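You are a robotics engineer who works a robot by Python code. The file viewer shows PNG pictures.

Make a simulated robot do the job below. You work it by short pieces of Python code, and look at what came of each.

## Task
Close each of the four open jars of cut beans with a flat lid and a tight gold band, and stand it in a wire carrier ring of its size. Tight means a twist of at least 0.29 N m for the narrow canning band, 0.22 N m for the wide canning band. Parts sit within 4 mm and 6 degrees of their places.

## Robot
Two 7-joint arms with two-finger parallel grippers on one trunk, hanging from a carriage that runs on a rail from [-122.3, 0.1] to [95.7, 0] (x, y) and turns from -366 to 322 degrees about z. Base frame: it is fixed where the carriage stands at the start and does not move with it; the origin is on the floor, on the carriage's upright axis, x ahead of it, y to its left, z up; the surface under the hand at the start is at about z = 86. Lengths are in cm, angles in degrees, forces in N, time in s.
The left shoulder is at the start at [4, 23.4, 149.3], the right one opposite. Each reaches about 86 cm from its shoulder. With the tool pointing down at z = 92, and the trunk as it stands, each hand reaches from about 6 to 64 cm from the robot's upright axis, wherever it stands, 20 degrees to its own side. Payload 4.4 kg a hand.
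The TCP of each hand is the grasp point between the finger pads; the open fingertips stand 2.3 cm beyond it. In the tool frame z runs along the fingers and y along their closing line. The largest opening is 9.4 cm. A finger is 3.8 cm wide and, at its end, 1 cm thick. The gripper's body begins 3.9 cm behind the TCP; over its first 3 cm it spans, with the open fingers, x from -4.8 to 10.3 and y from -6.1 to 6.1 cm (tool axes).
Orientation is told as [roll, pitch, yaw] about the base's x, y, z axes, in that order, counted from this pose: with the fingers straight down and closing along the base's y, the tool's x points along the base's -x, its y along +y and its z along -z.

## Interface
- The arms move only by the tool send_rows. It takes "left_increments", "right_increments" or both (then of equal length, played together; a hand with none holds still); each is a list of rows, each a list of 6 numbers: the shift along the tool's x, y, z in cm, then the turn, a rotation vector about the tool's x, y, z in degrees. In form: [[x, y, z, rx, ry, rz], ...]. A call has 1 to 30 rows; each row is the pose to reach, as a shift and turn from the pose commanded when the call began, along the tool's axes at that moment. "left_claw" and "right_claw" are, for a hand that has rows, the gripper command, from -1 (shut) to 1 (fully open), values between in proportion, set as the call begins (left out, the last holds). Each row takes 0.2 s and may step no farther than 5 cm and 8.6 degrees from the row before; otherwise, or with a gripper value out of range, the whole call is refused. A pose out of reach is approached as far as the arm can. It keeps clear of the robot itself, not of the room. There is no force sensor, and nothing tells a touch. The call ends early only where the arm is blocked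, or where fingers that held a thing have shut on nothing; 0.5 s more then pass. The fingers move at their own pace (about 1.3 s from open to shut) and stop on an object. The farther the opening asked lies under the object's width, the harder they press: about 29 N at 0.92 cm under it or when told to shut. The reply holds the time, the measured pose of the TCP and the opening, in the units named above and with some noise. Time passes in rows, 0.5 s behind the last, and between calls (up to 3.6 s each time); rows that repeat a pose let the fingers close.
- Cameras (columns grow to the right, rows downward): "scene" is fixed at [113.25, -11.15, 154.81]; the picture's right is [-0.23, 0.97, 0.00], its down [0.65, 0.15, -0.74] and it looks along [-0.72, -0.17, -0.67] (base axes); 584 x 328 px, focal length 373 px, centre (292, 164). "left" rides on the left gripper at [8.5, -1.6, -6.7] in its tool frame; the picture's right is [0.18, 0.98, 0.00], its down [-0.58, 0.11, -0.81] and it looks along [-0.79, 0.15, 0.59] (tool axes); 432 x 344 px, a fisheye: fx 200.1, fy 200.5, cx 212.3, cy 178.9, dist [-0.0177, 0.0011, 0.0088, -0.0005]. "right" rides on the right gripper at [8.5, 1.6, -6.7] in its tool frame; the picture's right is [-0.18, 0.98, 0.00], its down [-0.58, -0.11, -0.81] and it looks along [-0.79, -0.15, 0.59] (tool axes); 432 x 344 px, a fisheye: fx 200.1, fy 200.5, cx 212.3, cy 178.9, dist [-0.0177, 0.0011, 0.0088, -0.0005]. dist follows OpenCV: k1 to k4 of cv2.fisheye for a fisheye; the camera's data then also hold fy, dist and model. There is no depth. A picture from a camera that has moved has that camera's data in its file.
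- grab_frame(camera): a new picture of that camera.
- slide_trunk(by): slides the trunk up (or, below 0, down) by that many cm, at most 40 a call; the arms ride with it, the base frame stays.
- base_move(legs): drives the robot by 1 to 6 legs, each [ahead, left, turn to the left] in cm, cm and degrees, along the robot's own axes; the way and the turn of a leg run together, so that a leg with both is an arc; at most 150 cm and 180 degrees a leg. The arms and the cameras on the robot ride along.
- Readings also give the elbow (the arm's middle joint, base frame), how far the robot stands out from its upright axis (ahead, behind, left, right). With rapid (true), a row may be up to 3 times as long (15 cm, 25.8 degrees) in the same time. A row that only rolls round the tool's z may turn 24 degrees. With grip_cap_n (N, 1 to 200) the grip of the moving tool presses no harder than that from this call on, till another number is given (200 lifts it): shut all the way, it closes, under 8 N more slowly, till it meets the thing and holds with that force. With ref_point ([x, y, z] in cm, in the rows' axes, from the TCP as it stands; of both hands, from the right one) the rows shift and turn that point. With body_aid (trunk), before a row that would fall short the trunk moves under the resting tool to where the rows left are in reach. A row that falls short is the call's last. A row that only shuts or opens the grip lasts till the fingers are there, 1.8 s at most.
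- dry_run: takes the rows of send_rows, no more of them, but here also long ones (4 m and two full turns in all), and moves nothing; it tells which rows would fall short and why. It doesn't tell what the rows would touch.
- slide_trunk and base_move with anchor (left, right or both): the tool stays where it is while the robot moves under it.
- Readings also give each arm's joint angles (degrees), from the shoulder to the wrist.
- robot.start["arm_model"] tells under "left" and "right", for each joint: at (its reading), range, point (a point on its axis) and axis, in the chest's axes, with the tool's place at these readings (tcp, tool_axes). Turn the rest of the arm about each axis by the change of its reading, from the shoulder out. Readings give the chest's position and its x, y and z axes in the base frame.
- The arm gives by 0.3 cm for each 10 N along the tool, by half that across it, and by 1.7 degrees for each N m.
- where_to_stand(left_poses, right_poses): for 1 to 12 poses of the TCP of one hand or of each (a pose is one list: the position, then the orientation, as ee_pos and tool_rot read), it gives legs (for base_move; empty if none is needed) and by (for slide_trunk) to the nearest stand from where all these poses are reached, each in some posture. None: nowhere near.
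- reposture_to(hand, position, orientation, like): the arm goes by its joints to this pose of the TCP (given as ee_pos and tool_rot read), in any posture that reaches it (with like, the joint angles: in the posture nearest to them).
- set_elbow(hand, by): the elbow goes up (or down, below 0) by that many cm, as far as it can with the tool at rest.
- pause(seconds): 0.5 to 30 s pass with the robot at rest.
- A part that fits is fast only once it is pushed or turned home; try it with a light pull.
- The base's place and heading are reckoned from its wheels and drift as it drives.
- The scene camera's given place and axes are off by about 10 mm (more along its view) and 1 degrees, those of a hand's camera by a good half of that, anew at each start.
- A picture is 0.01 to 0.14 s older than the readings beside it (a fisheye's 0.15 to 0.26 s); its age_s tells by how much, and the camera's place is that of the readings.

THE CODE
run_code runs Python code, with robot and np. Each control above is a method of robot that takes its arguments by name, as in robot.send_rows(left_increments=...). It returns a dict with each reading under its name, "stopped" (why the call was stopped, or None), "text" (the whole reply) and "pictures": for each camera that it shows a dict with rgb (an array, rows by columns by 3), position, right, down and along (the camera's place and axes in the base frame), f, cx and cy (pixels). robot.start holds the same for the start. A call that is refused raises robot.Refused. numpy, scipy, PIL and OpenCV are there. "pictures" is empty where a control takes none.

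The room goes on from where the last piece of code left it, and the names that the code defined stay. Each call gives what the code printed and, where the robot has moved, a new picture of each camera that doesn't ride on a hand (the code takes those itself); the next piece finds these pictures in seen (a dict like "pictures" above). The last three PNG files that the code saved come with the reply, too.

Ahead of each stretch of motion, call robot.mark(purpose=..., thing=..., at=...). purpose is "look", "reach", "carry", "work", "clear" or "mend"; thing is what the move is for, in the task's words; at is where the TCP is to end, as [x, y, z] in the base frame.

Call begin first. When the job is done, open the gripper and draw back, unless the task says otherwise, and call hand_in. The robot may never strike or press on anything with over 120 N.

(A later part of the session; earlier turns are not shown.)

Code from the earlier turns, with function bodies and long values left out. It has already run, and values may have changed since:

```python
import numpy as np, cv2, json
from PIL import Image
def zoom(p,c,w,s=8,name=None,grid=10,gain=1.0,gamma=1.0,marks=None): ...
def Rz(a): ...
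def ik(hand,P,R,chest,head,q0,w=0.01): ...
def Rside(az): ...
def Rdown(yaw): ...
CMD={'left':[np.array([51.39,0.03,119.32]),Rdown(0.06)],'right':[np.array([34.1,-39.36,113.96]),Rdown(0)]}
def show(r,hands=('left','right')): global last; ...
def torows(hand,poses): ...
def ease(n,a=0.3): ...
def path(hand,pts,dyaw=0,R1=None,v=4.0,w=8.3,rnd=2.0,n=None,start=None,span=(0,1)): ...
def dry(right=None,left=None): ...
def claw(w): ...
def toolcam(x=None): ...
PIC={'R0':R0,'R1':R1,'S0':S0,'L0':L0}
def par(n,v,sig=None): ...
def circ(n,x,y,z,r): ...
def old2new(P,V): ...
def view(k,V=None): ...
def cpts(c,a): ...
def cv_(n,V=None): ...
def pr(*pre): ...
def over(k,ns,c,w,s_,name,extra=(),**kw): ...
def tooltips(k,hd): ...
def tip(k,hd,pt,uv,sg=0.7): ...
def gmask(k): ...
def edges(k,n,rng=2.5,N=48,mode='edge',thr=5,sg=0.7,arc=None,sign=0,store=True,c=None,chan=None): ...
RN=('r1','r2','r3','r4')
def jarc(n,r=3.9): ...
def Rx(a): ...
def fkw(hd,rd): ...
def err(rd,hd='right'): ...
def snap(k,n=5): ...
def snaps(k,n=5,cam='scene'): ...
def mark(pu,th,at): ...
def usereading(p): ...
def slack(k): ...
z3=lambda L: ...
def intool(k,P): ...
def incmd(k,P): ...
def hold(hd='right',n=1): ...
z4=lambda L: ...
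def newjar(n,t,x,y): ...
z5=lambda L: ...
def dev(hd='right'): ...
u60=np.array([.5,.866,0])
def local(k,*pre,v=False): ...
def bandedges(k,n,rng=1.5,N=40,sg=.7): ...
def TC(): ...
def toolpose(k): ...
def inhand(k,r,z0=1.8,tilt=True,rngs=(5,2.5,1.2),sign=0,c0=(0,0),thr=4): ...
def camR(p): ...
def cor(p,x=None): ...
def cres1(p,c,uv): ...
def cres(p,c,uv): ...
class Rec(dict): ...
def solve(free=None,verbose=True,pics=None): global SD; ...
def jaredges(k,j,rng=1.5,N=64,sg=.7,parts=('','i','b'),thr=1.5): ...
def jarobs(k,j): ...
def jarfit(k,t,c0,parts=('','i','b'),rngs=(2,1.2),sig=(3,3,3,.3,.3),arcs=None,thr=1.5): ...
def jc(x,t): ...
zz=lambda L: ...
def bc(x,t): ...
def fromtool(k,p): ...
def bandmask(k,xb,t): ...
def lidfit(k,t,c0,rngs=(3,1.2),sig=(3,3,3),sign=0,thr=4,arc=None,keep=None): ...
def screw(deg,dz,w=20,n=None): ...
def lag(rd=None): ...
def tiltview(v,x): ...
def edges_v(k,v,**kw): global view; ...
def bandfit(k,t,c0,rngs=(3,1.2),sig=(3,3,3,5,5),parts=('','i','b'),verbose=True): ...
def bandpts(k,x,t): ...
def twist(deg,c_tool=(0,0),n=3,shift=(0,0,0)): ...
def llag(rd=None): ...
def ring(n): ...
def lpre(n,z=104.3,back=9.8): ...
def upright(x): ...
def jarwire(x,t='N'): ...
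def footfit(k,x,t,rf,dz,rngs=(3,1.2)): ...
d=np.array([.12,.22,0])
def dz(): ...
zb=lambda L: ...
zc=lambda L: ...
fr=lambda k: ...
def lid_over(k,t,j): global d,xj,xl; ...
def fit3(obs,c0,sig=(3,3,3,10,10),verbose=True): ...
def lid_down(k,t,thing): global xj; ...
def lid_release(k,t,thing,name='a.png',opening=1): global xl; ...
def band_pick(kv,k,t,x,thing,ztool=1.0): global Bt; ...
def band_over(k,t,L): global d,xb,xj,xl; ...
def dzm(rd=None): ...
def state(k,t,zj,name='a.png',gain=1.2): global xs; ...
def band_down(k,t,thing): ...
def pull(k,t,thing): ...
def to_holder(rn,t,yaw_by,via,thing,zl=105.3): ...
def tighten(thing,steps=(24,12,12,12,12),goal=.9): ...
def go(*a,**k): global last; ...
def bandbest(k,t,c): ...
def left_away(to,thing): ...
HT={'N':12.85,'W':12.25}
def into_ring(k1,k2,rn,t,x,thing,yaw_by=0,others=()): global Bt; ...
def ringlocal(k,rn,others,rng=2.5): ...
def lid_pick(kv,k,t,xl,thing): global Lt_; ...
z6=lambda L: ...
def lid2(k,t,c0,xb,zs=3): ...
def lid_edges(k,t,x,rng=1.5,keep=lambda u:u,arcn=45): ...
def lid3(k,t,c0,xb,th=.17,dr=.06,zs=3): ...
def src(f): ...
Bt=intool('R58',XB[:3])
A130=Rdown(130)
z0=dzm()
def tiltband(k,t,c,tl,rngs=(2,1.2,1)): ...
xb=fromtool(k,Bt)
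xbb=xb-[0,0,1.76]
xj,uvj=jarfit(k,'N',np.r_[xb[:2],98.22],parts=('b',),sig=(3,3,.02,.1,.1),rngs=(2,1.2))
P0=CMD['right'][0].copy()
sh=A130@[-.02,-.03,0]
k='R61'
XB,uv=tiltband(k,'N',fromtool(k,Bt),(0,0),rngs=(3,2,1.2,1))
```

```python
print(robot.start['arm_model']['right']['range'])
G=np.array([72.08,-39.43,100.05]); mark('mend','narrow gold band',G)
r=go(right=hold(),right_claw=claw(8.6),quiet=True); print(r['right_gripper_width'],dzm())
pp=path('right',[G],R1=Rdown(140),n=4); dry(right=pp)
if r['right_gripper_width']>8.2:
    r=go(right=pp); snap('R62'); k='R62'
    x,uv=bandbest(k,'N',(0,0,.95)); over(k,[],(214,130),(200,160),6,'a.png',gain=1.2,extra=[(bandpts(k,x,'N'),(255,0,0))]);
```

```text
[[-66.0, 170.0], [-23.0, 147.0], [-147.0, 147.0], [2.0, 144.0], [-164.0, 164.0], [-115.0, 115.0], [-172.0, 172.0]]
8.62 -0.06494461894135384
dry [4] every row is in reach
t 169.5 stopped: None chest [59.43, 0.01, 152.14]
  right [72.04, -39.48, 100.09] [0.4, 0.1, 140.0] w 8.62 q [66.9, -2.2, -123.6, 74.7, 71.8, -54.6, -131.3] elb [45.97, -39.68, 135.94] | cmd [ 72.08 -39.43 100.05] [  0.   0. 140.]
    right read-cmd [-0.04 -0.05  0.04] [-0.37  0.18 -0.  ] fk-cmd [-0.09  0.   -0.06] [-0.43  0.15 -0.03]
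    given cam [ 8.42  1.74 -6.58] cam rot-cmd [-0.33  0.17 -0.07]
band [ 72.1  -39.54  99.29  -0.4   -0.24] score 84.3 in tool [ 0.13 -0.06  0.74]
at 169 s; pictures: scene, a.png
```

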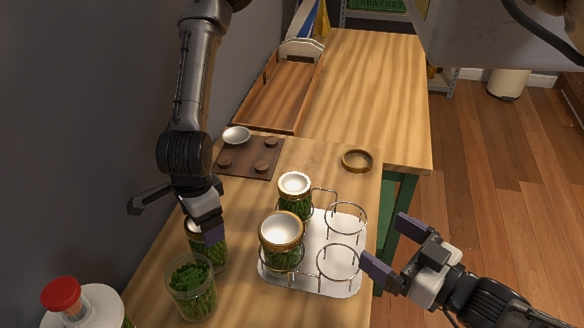

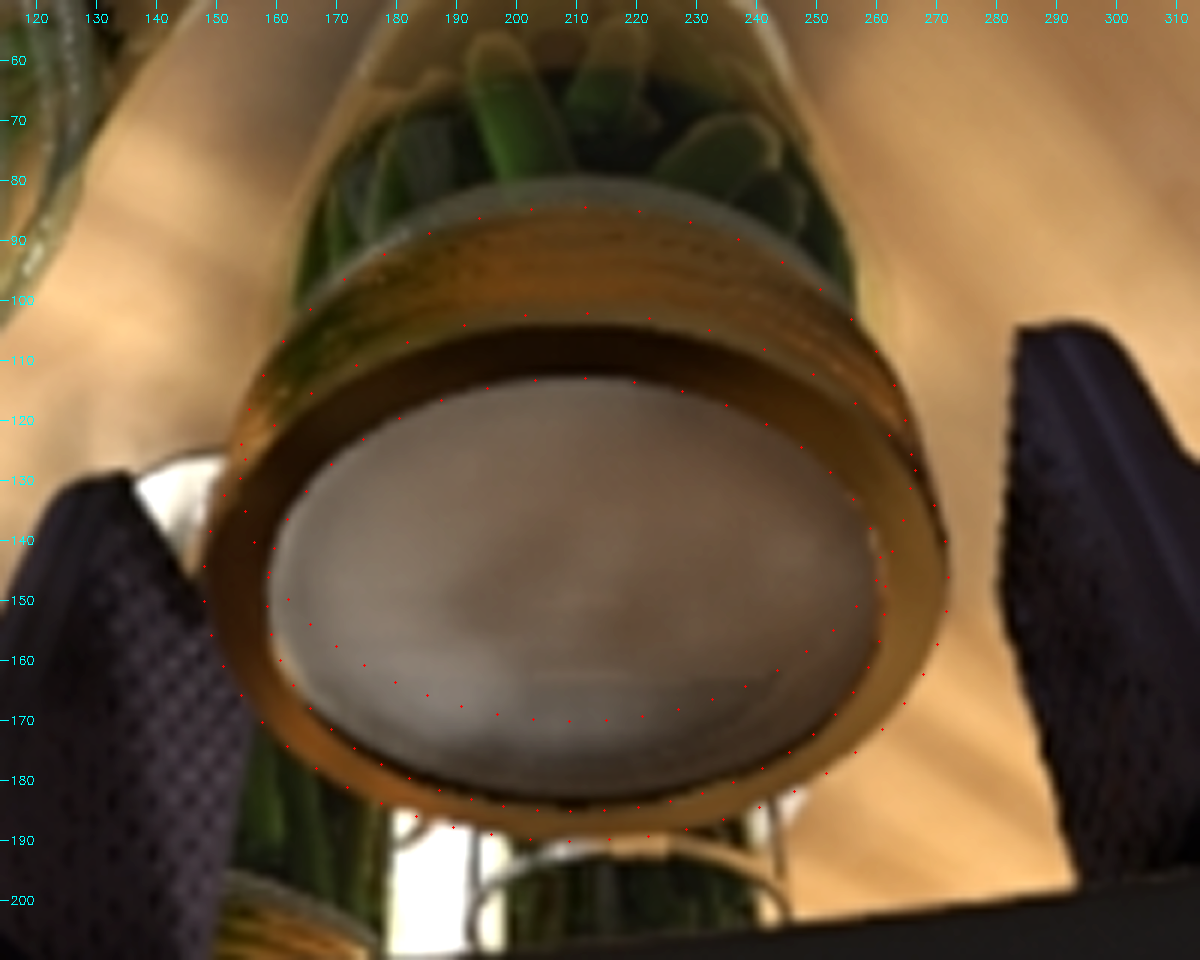

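```python
mark('work','narrow gold band',CMD['right'][0]-[0,0,.7])
r=go(right=hold(),right_claw=-1,grip_cap_n=14); w0=r['right_gripper_width']
P0,R0_=CMD['right']; pp=[(P0-[0,0,.25],R0_)]+[(P-[0,0,.25],R) for P,R in screw(295,.45)]
print(len(pp))
r=go(right=pp); print('give',dzm(),'lag',lag()); snap('R63'); Bt=np.array([0,0,.8]); state('R63','N',.3);
```

```text
t 170.8 stopped: None chest [59.43, 0.01, 152.14]
  right [71.97, -39.37, 99.97] [0.4, 0.1, 140.0] w 7.04 q [66.8, -2.2, -123.7, 74.7, 71.7, -54.6, -131.2] elb [45.93, -40.28, 135.95] | cmd [ 72.08 -39.43 100.05] [  0.   0. 140.]
17
t 174.9 stopped: None chest [59.42, 0.01, 152.2]
  right [71.96, -39.42, 99.34] [-0.1, 0.0, -155.3] w 7.01 q [34.7, 2.4, -73.4, 73.2, 34.0, -83.6, 139.6] elb [41.53, -28.8, 121.91] | cmd [ 72.08 -39.43  99.35] [   0.    0. -155.]
give 0.01365199065583056 lag -0.32
    right read-cmd [-0.12  0.01 -0.01] [ 0.09  0.04 -0.3 ] fk-cmd [-0.13 -0.06  0.04] [ 0.05  0.1  -0.34]
    given cam [ 8.26  1.73 -6.74] cam rot-cmd [-0.    0.13 -0.26]
fit [ 72.08 -39.43  98.75   0.92  -0.45] sd [0.01 0.01 0.02 0.18 0.17] rms 0.97 105
fit [ 72.09 -39.45  98.61  -0.    -0.01] sd [0.02 0.01 0.05 0.1  0.1 ] rms 0.57 22
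band [ 0.2  -0.01  0.62] above rim 0.14
at 175 s; pictures: scene, a.png
```

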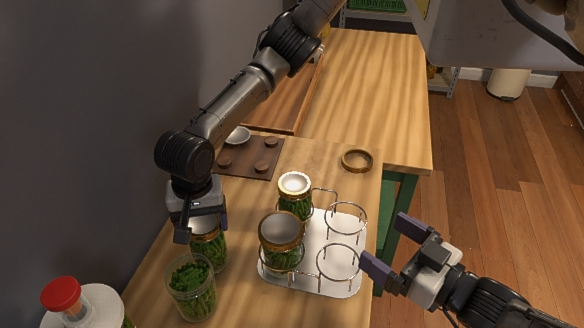

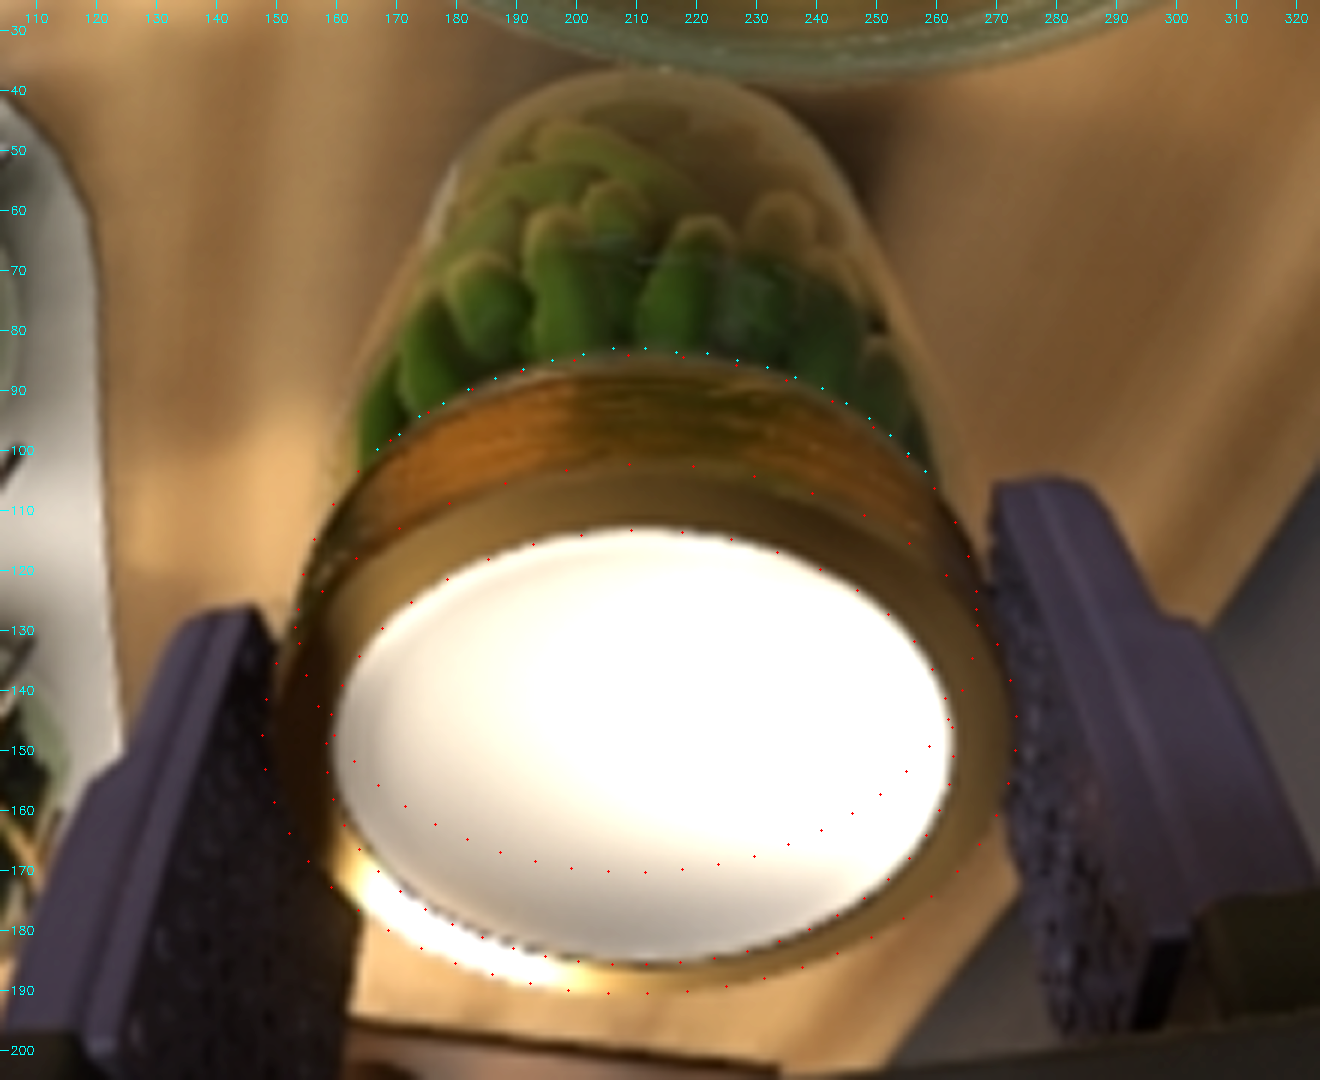

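```python
Bt=np.array([.1,0,.75]); pull('R64','N','narrow jar')
k='R64'; x,uv=bandfit(k,'N',fromtool(k,Bt),rngs=(3,1.5,1),sig=(3,3,3,.5,.5),parts=('','i')); print(intool(k,x[:3]))
Image.fromarray(np.hstack([zoom(PIC[k],(214,120),(200,180),4,gain=1.3) for k in('R63','R64')])).save('b.png')
```

```text
t 176.0 stopped: None chest [59.43, 0.03, 152.2]
  right [72.06, -39.34, 100.47] [-0.1, 0.0, -154.7] w 6.99 q [34.9, 2.7, -73.1, 75.1, 34.1, -85.2, 139.7] elb [41.48, -29.32, 122.13] | cmd [ 72.08 -39.43 100.55] [   0.    0. -155.]
give -0.13861100770776602
    right read-cmd [-0.02  0.09 -0.08] [0.09 0.04 0.3 ] fk-cmd [-0.03  0.11 -0.2 ] [0.05 0.11 0.2 ]
    given cam [ 8.4   1.69 -6.59] cam rot-cmd [0.15 0.15 0.12]
fit [ 72.22 -39.3   99.79   0.94  -0.47] sd [0.01 0.01 0.02 0.19 0.17] rms 1.0 107
fit [ 72.23 -39.32  99.64  -0.    -0.01] sd [0.02 0.01 0.05 0.1  0.1 ] rms 0.68 21
band [ 0.2  -0.01  0.62] above rim 0.14
fit [ 72.15 -39.31  99.72   0.72   0.1 ] sd [0.02 0.01 0.02 0.18 0.2 ] rms 0.68 83
[ 0.14 -0.02  0.69]
at 176 s; pictures: scene, a.png, b.png
```

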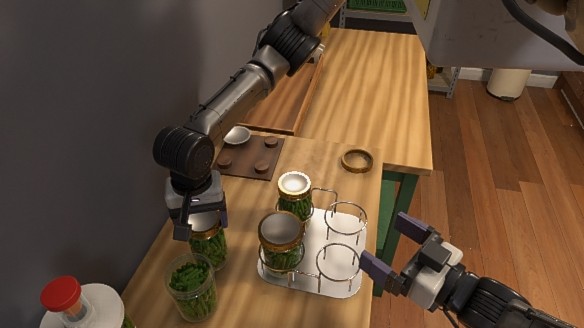

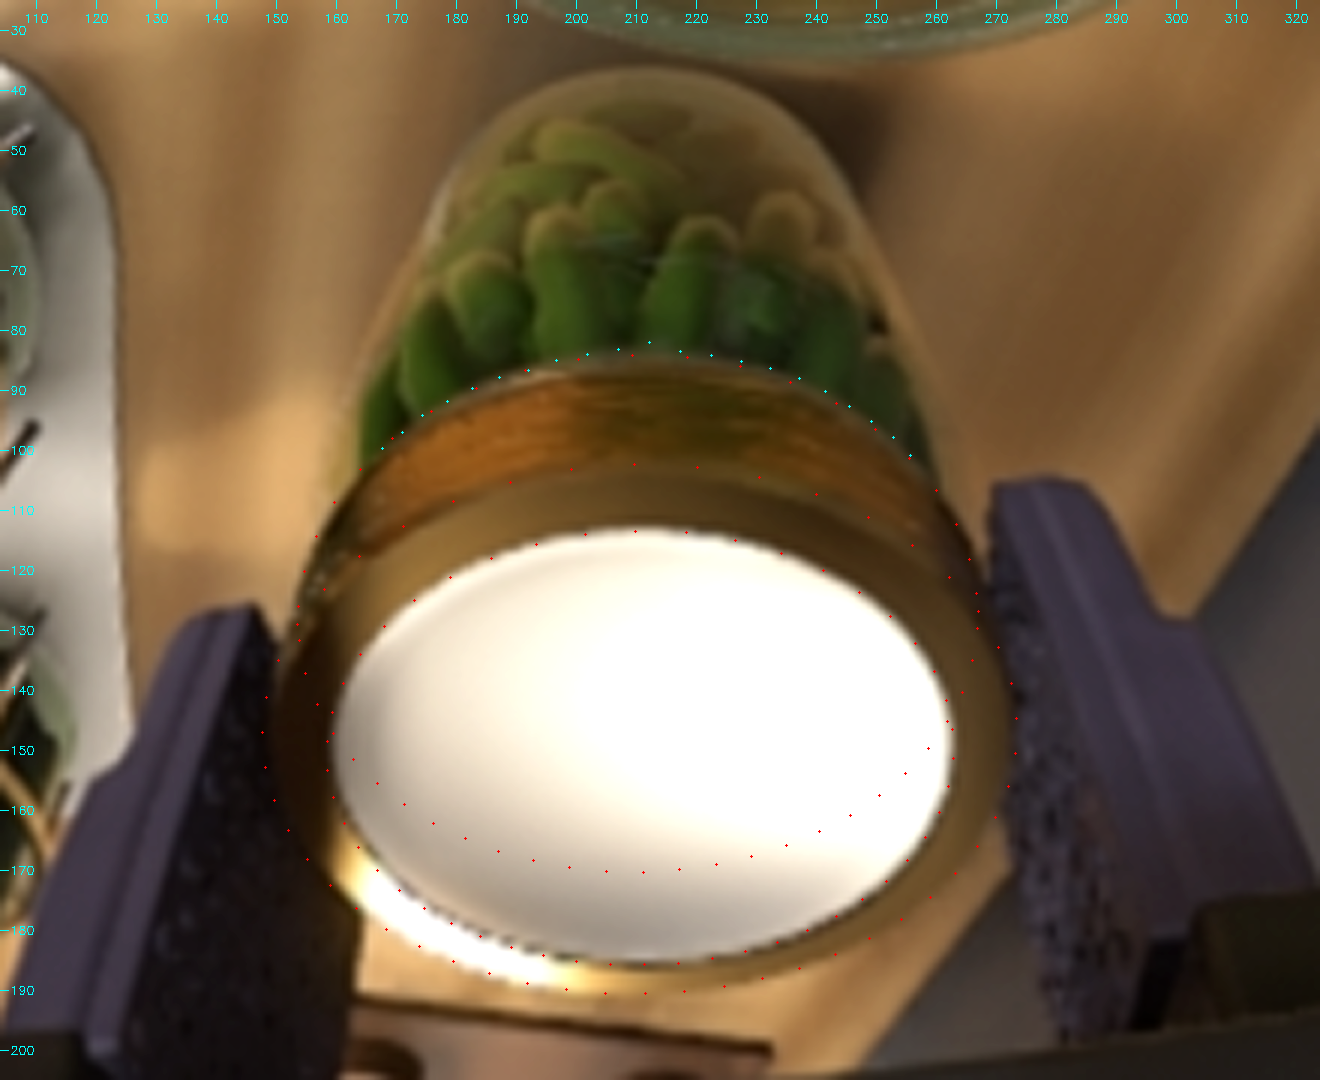

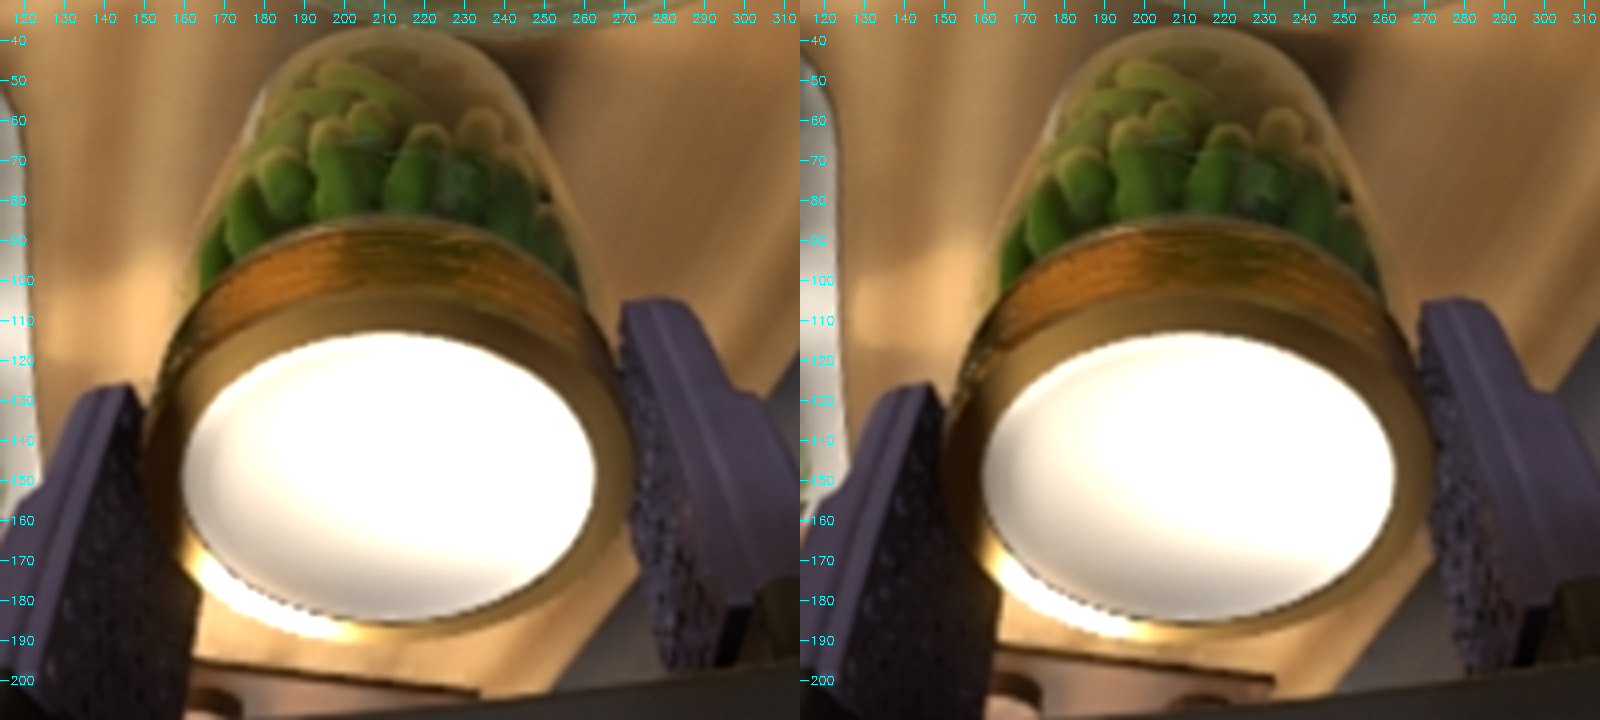

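```python
Bt=np.array([.08,-.01,.78])
ok=to_holder('r4','N',100,[],'narrow jar'); print(ok)
snaps('L65',cam='left'); snap('R65')
Image.fromarray(np.hstack([zoom(PIC['L65'],(216,172),(432,344),2,gain=1.5),zoom(PIC['R65'],(216,172),(432,344),2,gain=1.3)])).save('a.png')
```

```text
22 every row is in reach
t 180.9 stopped: None chest [59.36, -0.04, 152.13]
  left [70.19, -12.36, 105.38] [141.6, -90.0, 98.5] w 9.41 q [-35.1, 32.0, -45.6, 105.9, 26.3, 34.4, -28.7] elb [98.12, 19.2, 124.13] | cmd [ 69.89 -12.21 105.3 ] [-120.  -90.    0.]
  right [69.76, -13.15, 114.67] [0.1, -0.1, -54.8] w 6.99 q [47.1, -0.9, -105.2, 122.1, 46.5, -101.9, 97.8] elb [44.42, -33.78, 126.19] | cmd [ 69.7  -13.07 114.83] [  0.   0. -55.]
    left read-cmd [ 0.3  -0.15  0.08] [-0.  -0.   0.1] fk-cmd [ 0.08 -0.13 -0.15] [-0.13 -0.05 -0.05]
    right read-cmd [ 0.06 -0.08 -0.16] [-0.02 -0.14  0.2 ] fk-cmd [-0.05 -0.12 -0.29] [ 0.06 -0.07  0.11]
True
    right read-cmd [ 0.06 -0.08 -0.16] [-0.02 -0.14  0.2 ] fk-cmd [-0.05 -0.12 -0.29] [ 0.06 -0.07  0.11]
    given cam [ 8.46  1.39 -6.6 ] cam rot-cmd [ 0.06 -0.16  0.15]
at 181 s; pictures: scene, a.png
```

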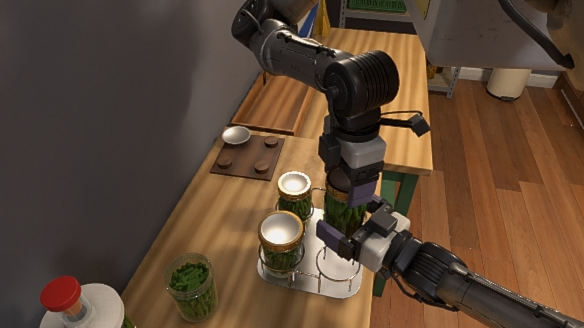

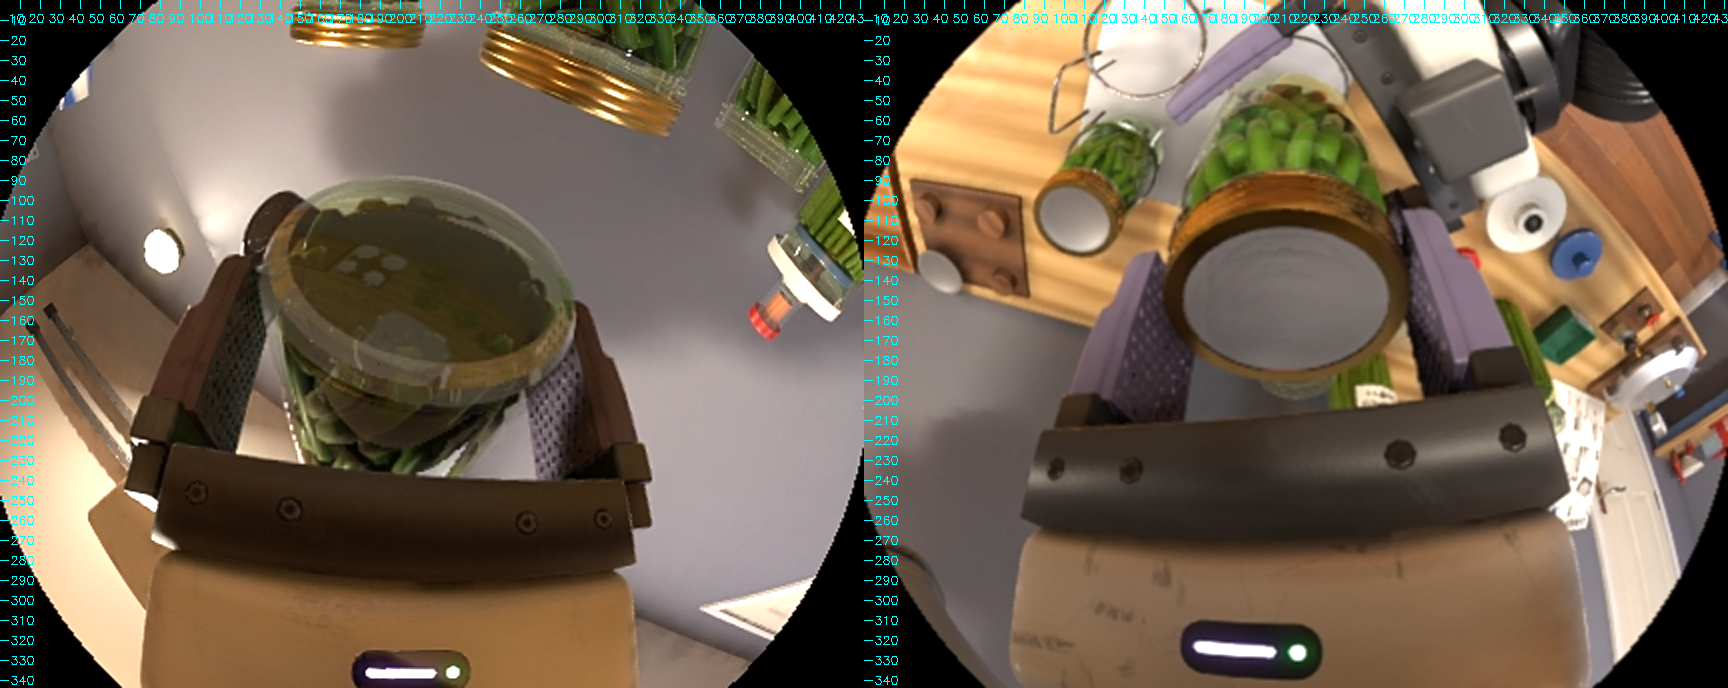

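```python
def tighten(thing,steps=(22,8,8,10,12),goal=.85):
    global lb0
    mark('work',thing,CMD['right'][0])
    r=go(left=hold('left'),left_claw=-1); b=lb0=llag(); print('base',lag(),b); err(r,'left'); err(r); snaps('La',cam='left'); snap('Ra')
    for s_ in steps:
        r=go(right=twist(s_,Bt[:2],n=max(2,int(round(s_/6))),shift=(0,0,-s_/360*.5)),quiet=True)
        print('turned',s_,'lag',lag(),'left',round(llag()-b,2),'w',r['right_gripper_width'],r['left_gripper_width'],'j7',r['right_joint angles'][6])
        if r['stopped'] or b-llag()>goal: break
    show(r); snaps('Lb',cam='left'); snap('Rb')
    Image.fromarray(np.hstack([zoom(PIC[k],(214,120),(200,180),4,gain=1.5) for k in('Ra','Rb')])).save('a.png')
    Image.fromarray(np.hstack([zoom(PIC[k],(214,160),(200,180),4,gain=1.8) for k in('La','Lb')])).save('b.png')
tighten('narrow gold band',steps=(22,8,10))
```

```text
t 182.2 stopped: None chest [59.35, -0.04, 152.13]
  left [70.16, -12.34, 105.35] [175.3, -90.0, 64.8] w 7.7 q [-35.1, 31.9, -45.6, 105.9, 26.3, 34.4, -28.6] elb [98.12, 19.2, 124.13] | cmd [ 69.89 -12.21 105.3 ] [-120.  -90.    0.]
base 0.22 0.05
    left read-cmd [ 0.27 -0.13  0.05] [-0.   0.   0.1] fk-cmd [ 0.01 -0.15 -0.13] [-0.09  0.12  0.01]
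    right read-cmd [ 0.04 -0.07 -0.17] [0.22 0.03 0.2 ] fk-cmd [-0.12 -0.06 -0.31] [0.16 0.09 0.23]
    right read-cmd [ 0.04 -0.07 -0.17] [0.22 0.03 0.2 ] fk-cmd [-0.12 -0.06 -0.31] [0.16 0.09 0.23]
    given cam [ 8.5   1.44 -6.64] cam rot-cmd [0.11 0.11 0.05]
turned 22 lag 0.41 left -1.56 w 7.18 7.7 j7 120.5
t 183.5 stopped: None chest [59.35, -0.05, 152.16]
  left [70.0, -12.26, 105.18] [7.3, -90.0, -128.8] w 7.7 q [-34.3, 32.9, -46.5, 105.9, 25.9, 34.1, -27.8] elb [98.79, 18.78, 123.99] | cmd [ 69.89 -12.21 105.3 ] [-120.  -90.    0.]
  right [69.68, -13.16, 114.61] [-0.2, -0.3, -76.7] w 7.18 q [48.0, -1.4, -106.0, 122.2, 47.1, -101.6, 120.5] elb [44.88, -33.62, 126.72] | cmd [ 69.67 -13.08 114.8 ] [  0.   0. -77.]
    right read-cmd [ 0.01 -0.08 -0.19] [-0.34  0.13  0.3 ] fk-cmd [-0.09 -0.   -0.17] [-0.22  0.17  0.51]
    given cam [ 8.43  1.46 -6.88] cam rot-cmd [-0.33  0.21  0.41]
at 183 s; pictures: scene, a.png, b.png
```

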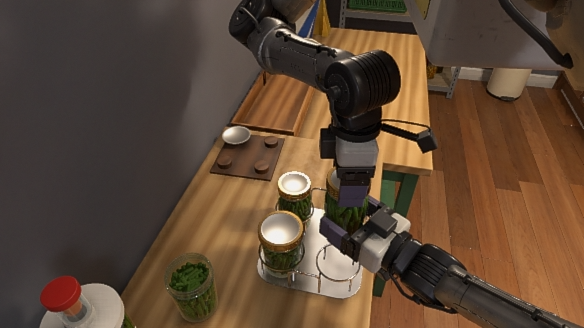

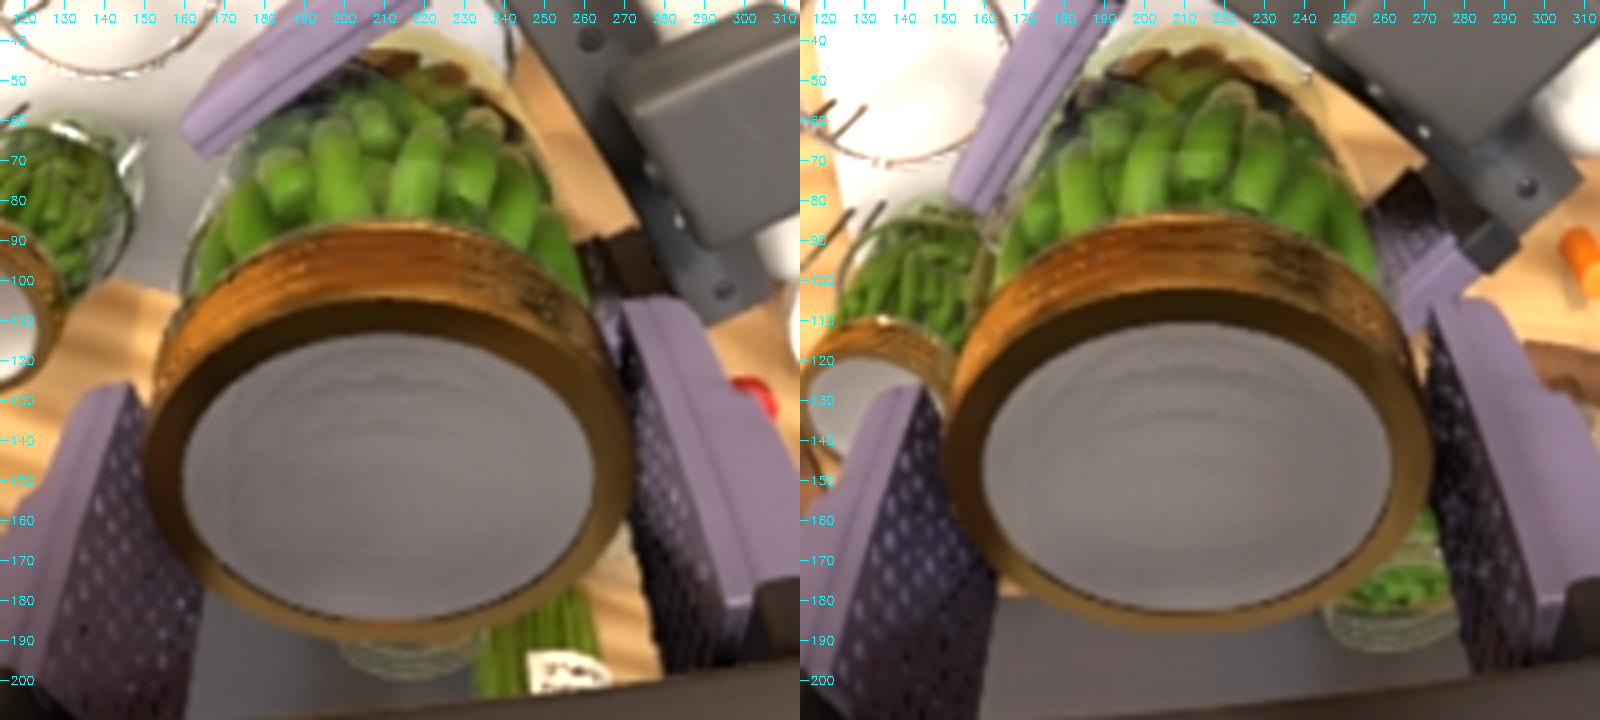

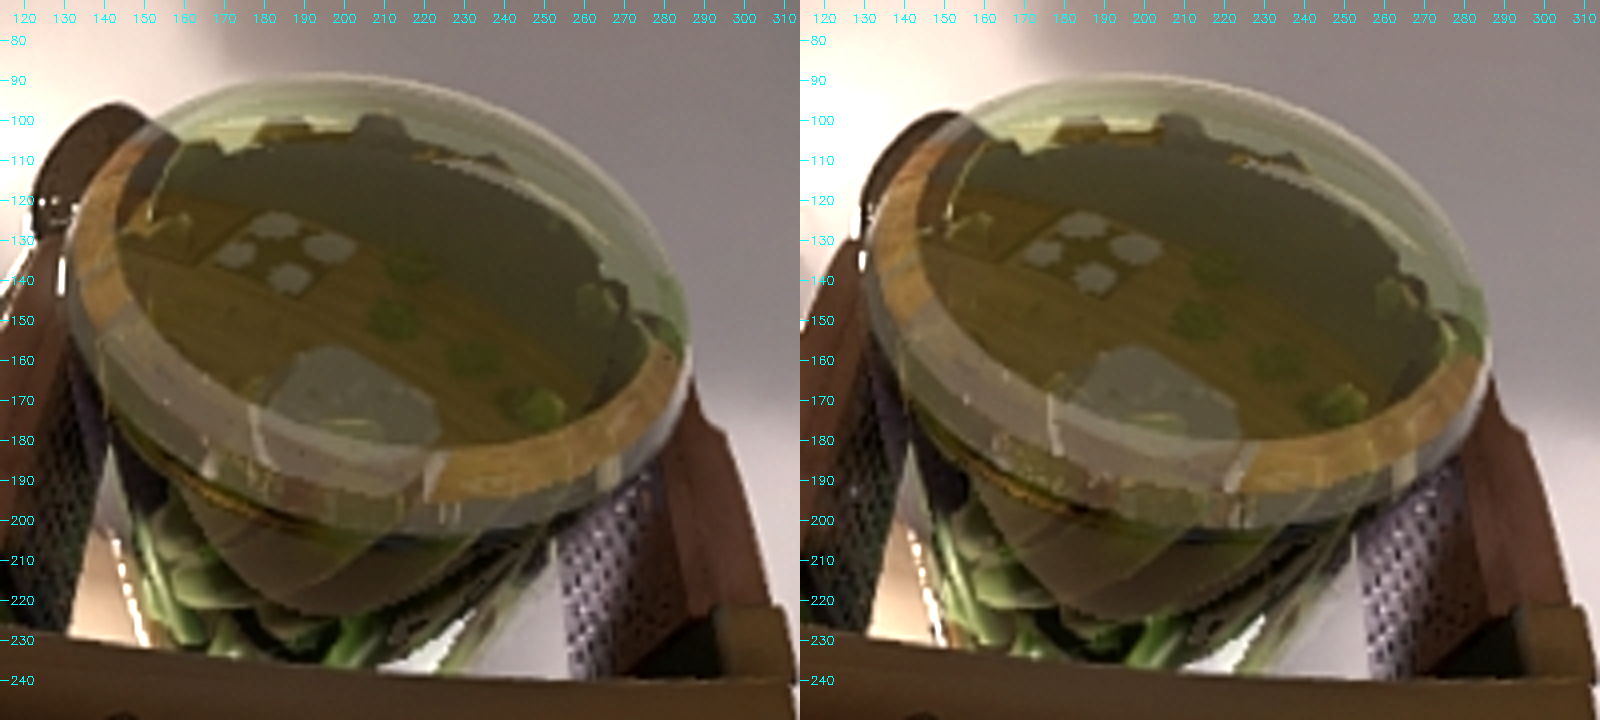

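```python
to=lpre('r2',105.3,13.5); print(to)
mark('clear','narrow jar',to); go(left=hold('left'),left_claw=1,quiet=True); P0=CMD['left'][0]
pl=path('left',[P0+12.5*u60,to],v=3,rnd=1.2); dry(left=pl)
c=ring('r4')[:2]; cl=min(np.linalg.norm((P+R@[0,s*yy,2.3])[:2]-c)-3.9 for P,R in pl[3:] for s in(1,-1) for yy in(4.7,5.8)); print('tip clearance',cl)
go(left=pl); snap('R66'); x,uv=bandbest('R66','N',Bt); Bt=intool('R66',x[:3])
over('R66',[],(214,115),(220,180),5,'a.png',gain=1.2,extra=[(bandpts('R66',x,'N'),(255,0,0))]); cf,uv=footfit('R66',x,'N',3.56,.43-HT['N']); print(cf); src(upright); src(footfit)
```

```text
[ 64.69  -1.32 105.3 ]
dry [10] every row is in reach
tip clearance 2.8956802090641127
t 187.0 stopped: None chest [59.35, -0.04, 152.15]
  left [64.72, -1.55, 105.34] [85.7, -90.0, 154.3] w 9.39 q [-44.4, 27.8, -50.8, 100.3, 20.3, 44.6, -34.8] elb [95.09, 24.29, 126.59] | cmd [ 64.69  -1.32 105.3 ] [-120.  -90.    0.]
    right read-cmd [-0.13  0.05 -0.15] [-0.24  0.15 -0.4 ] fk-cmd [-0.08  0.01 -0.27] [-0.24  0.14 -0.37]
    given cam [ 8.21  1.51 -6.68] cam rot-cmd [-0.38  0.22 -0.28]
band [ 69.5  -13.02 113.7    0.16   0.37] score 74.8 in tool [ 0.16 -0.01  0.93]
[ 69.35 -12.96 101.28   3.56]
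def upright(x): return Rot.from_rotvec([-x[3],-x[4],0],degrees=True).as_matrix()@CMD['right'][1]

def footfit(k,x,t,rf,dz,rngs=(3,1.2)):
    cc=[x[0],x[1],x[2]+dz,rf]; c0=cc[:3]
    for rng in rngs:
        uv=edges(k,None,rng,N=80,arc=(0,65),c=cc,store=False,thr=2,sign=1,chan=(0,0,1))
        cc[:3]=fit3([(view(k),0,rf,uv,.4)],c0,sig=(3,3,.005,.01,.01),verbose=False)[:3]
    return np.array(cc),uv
at 187 s; pictures: scene, a.png
```

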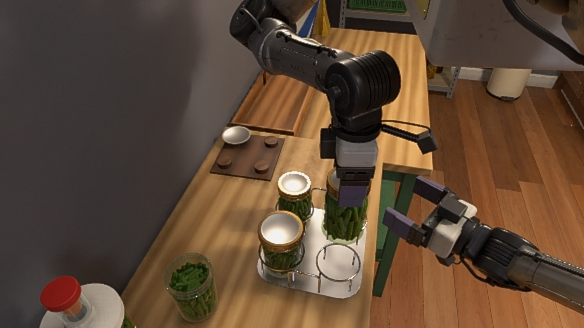

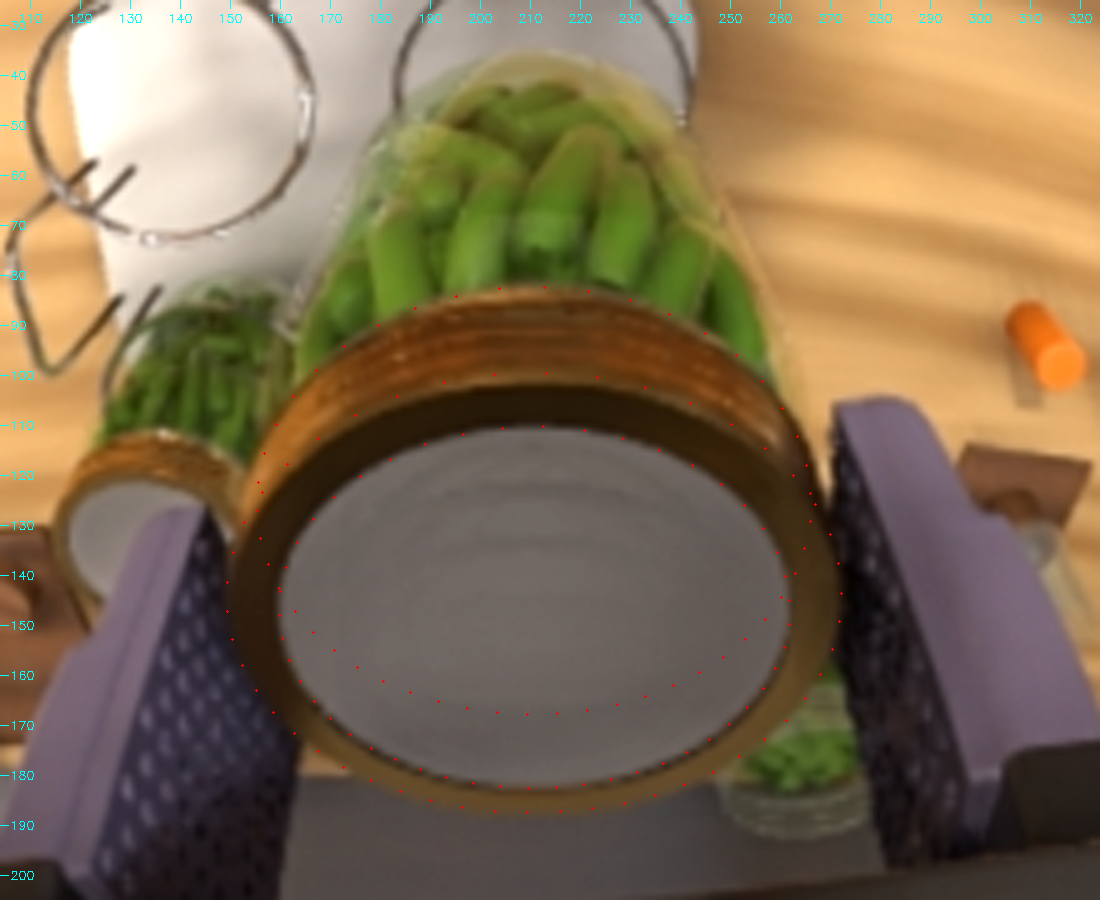

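```python
def ring_over(k1,rn,t,x,thing,yaw_by=0,others=(),left_to=None):
    global Bt,d,xh
    Ru=Rz(yaw_by)@(upright(x) if np.hypot(*x[3:])>.6 else CMD['right'][1]); c=ring(rn); G=np.array([c[0],c[1],92.1+HT[t]])-Ru@Bt
    mark('carry',thing,G-[0,0,5.8])
    pp=path('right',[G],R1=Ru,v=1.8); kw={}
    if left_to is not None:
        pl=path('left',[left_to],n=len(pp)-2); kw['left']=pl+[pl[-1]]*2
    dry(right=pp,**kw); go(right=pp,**kw); snap(k1)
    ringlocal(k1,rn,others)
    xh,_=bandbest(k1,t,Bt); Bt=intool(k1,xh[:3]); cf,uv=footfit(k1,xh,t,3.56,.43-HT[t]); print('foot',cf,'ring',c)
    over(k1,[rn,list(cf)]+list(others),(190,80),(240,160),6,'a.png',extra=[(uv,(0,0,255))])
    d=np.r_[c[:2]-(.7*cf[:2]+.3*xh[:2]),0]; print('d',d)
ring_over('R67','r4','N',x,'narrow jar',yaw_by=-5,others=('r2',),left_to=lpre('r2',105.3,24))
```

```text
dry [7, 7] every row is in reach
t 188.9 stopped: None chest [59.35, -0.05, 152.18]
  left [70.24, 7.53, 105.25] [21.7, -89.9, -141.8] w 9.39 q [-51.1, 34.6, -51.3, 94.7, 18.7, 59.4, -33.3] elb [98.56, 26.02, 130.28] | cmd [ 69.94   7.78 105.3 ] [-120.  -90.    0.]
  right [69.62, -13.22, 105.67] [0.1, -0.3, -82.0] w 7.17 q [42.9, 1.2, -112.0, 111.1, 38.4, -90.8, 119.9] elb [42.66, -31.93, 123.74] | cmd [ 69.68 -13.16 105.88] [  0.   0. -82.]
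    right read-cmd [-0.06 -0.06 -0.21] [-0.28 -0.14  0.  ] fk-cmd [-0.14 -0.05 -0.2 ] [-0.3  -0.12  0.07]
    given cam [ 8.41  1.43 -6.83] cam rot-cmd [-0.37 -0.19 -0.05]
R67d0=-0.09(0.04)  R67d1=0.01(0.04)  R67d2=0.10(0.06)  R67d3=-0.05(0.09)  R67d4=0.05(0.09)  R67d5=0.05(0.08)
band [ 69.42 -13.09 104.94   0.36   0.24] score 71.6 in tool [ 0.18 -0.02  0.9 ]
foot [ 69.58 -13.03  92.52   3.56] ring [ 69.64 -13.01  90.98]
d [0.11 0.04 0.  ]
at 189 s; pictures: scene, a.png
```

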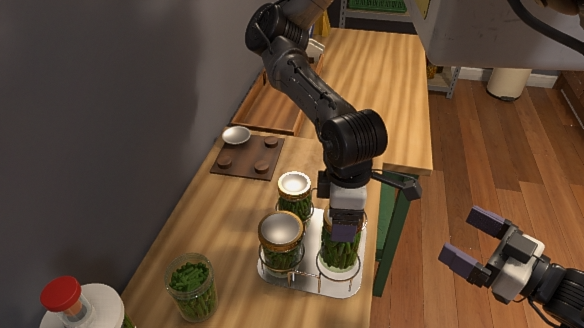

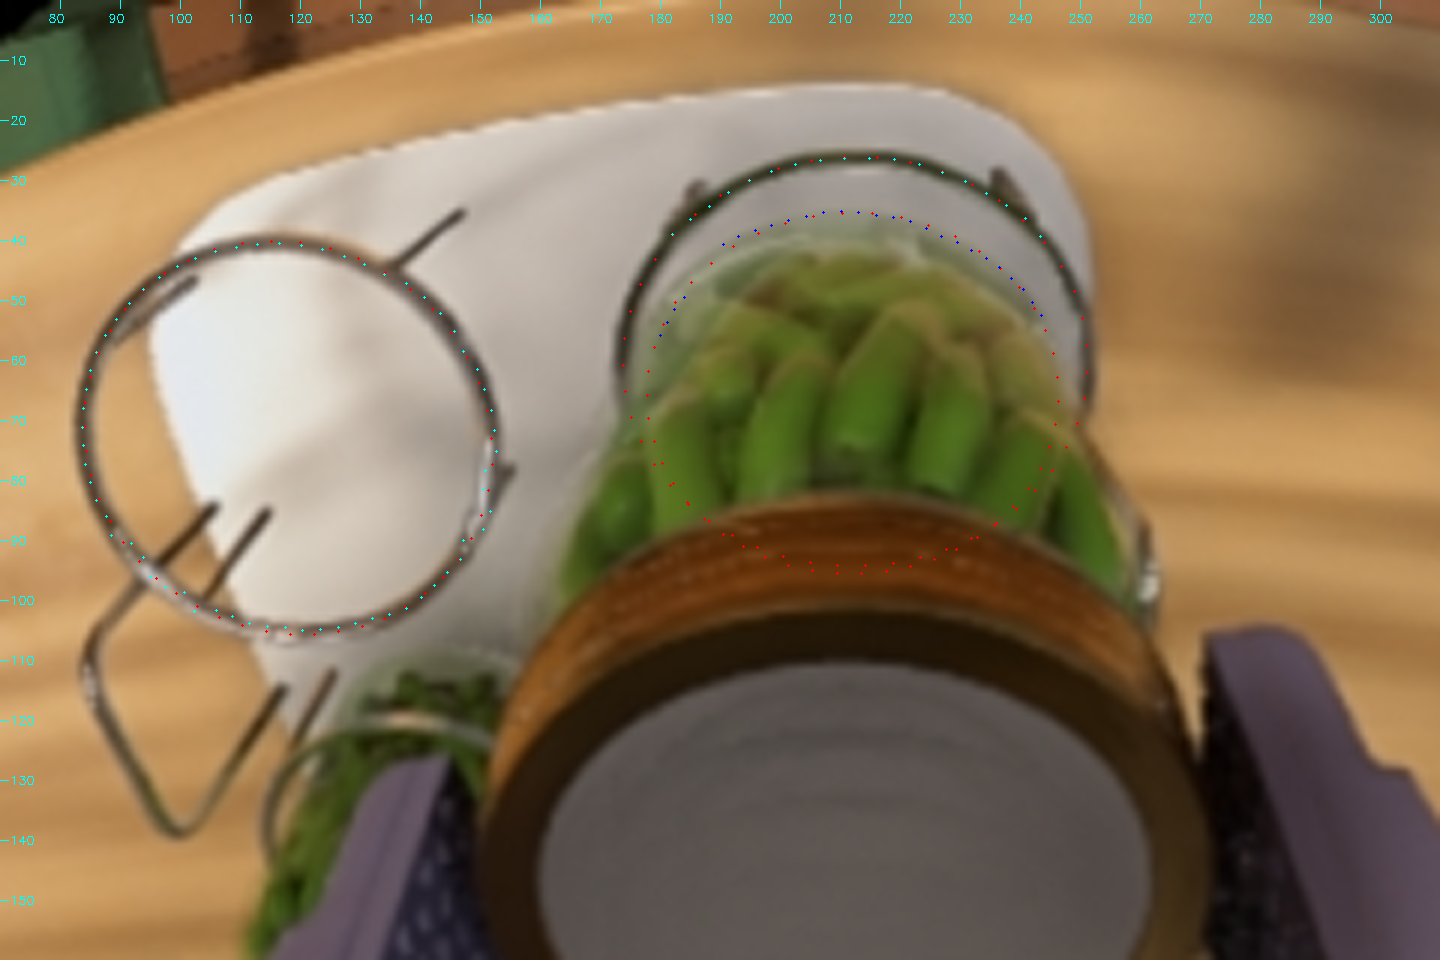

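```python
def ring_down(k2,rn,t,others,zfloor,f=.8):
    global x
    z0=dzm(); P0=CMD['right'][0].copy(); dd=d*f; G=P0+dd-[0,0,xh[2]-zfloor+.2]
    r=go(right=path('right',[P0+dd-[0,0,.4],P0+dd-[0,0,1.8]],v=.7,rnd=.1),quiet=True); print('give',dzm()-z0)
    if dzm()-z0<.25: r=go(right=path('right',[G],v=1.1)); print('give',dzm()-z0)
    snap(k2); snaps('S'+k2); ringlocal(k2,rn,others); x,_=bandbest(k2,t,Bt); cf,uv=footfit(k2,x,t,3.56,.43-HT[t]); print('foot',cf,'ring',ring(rn))
    over(k2,[rn,list(cf)]+list(others),(190,80),(240,160),6,'a.png',extra=[(uv,(0,0,255))])
    over('S'+k2,RN,(320,225),(140,150),7,'b.png');
ring_down('R68','r4','N',('r2',),98.95)
```

```text
give -0.03657068803477159
t 191.8 stopped: None chest [59.33, 0.04, 152.38]
  right [69.77, -13.17, 99.94] [0.1, -0.2, -81.9] w 7.17 q [39.6, 1.1, -114.9, 101.6, 35.0, -83.1, 116.7] elb [42.33, -30.03, 122.26] | cmd [ 69.77 -13.13  99.69] [  0.   0. -82.]
give 0.47199276750717445
    right read-cmd [-0.   -0.04  0.25] [-0.18 -0.13  0.1 ] fk-cmd [-0.1   0.05  0.29] [-0.17 -0.04  0.03]
    given cam [ 8.44  1.45 -6.68] cam rot-cmd [-0.18 -0.22 -0.02]
R68d0=-0.02(0.04)  R68d1=-0.04(0.03)  R68d2=0.11(0.05)  R68d3=-0.08(0.09)  R68d4=-0.00(0.09)  R68d5=0.06(0.08)
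band [ 69.65 -13.05  99.17   0.67   0.16] score 73.6 in tool [ 0.19 -0.01  0.89]
foot [ 69.46 -13.08  86.75   3.56] ring [ 69.64 -13.01  90.98]
at 192 s; pictures: scene, a.png, b.png
```

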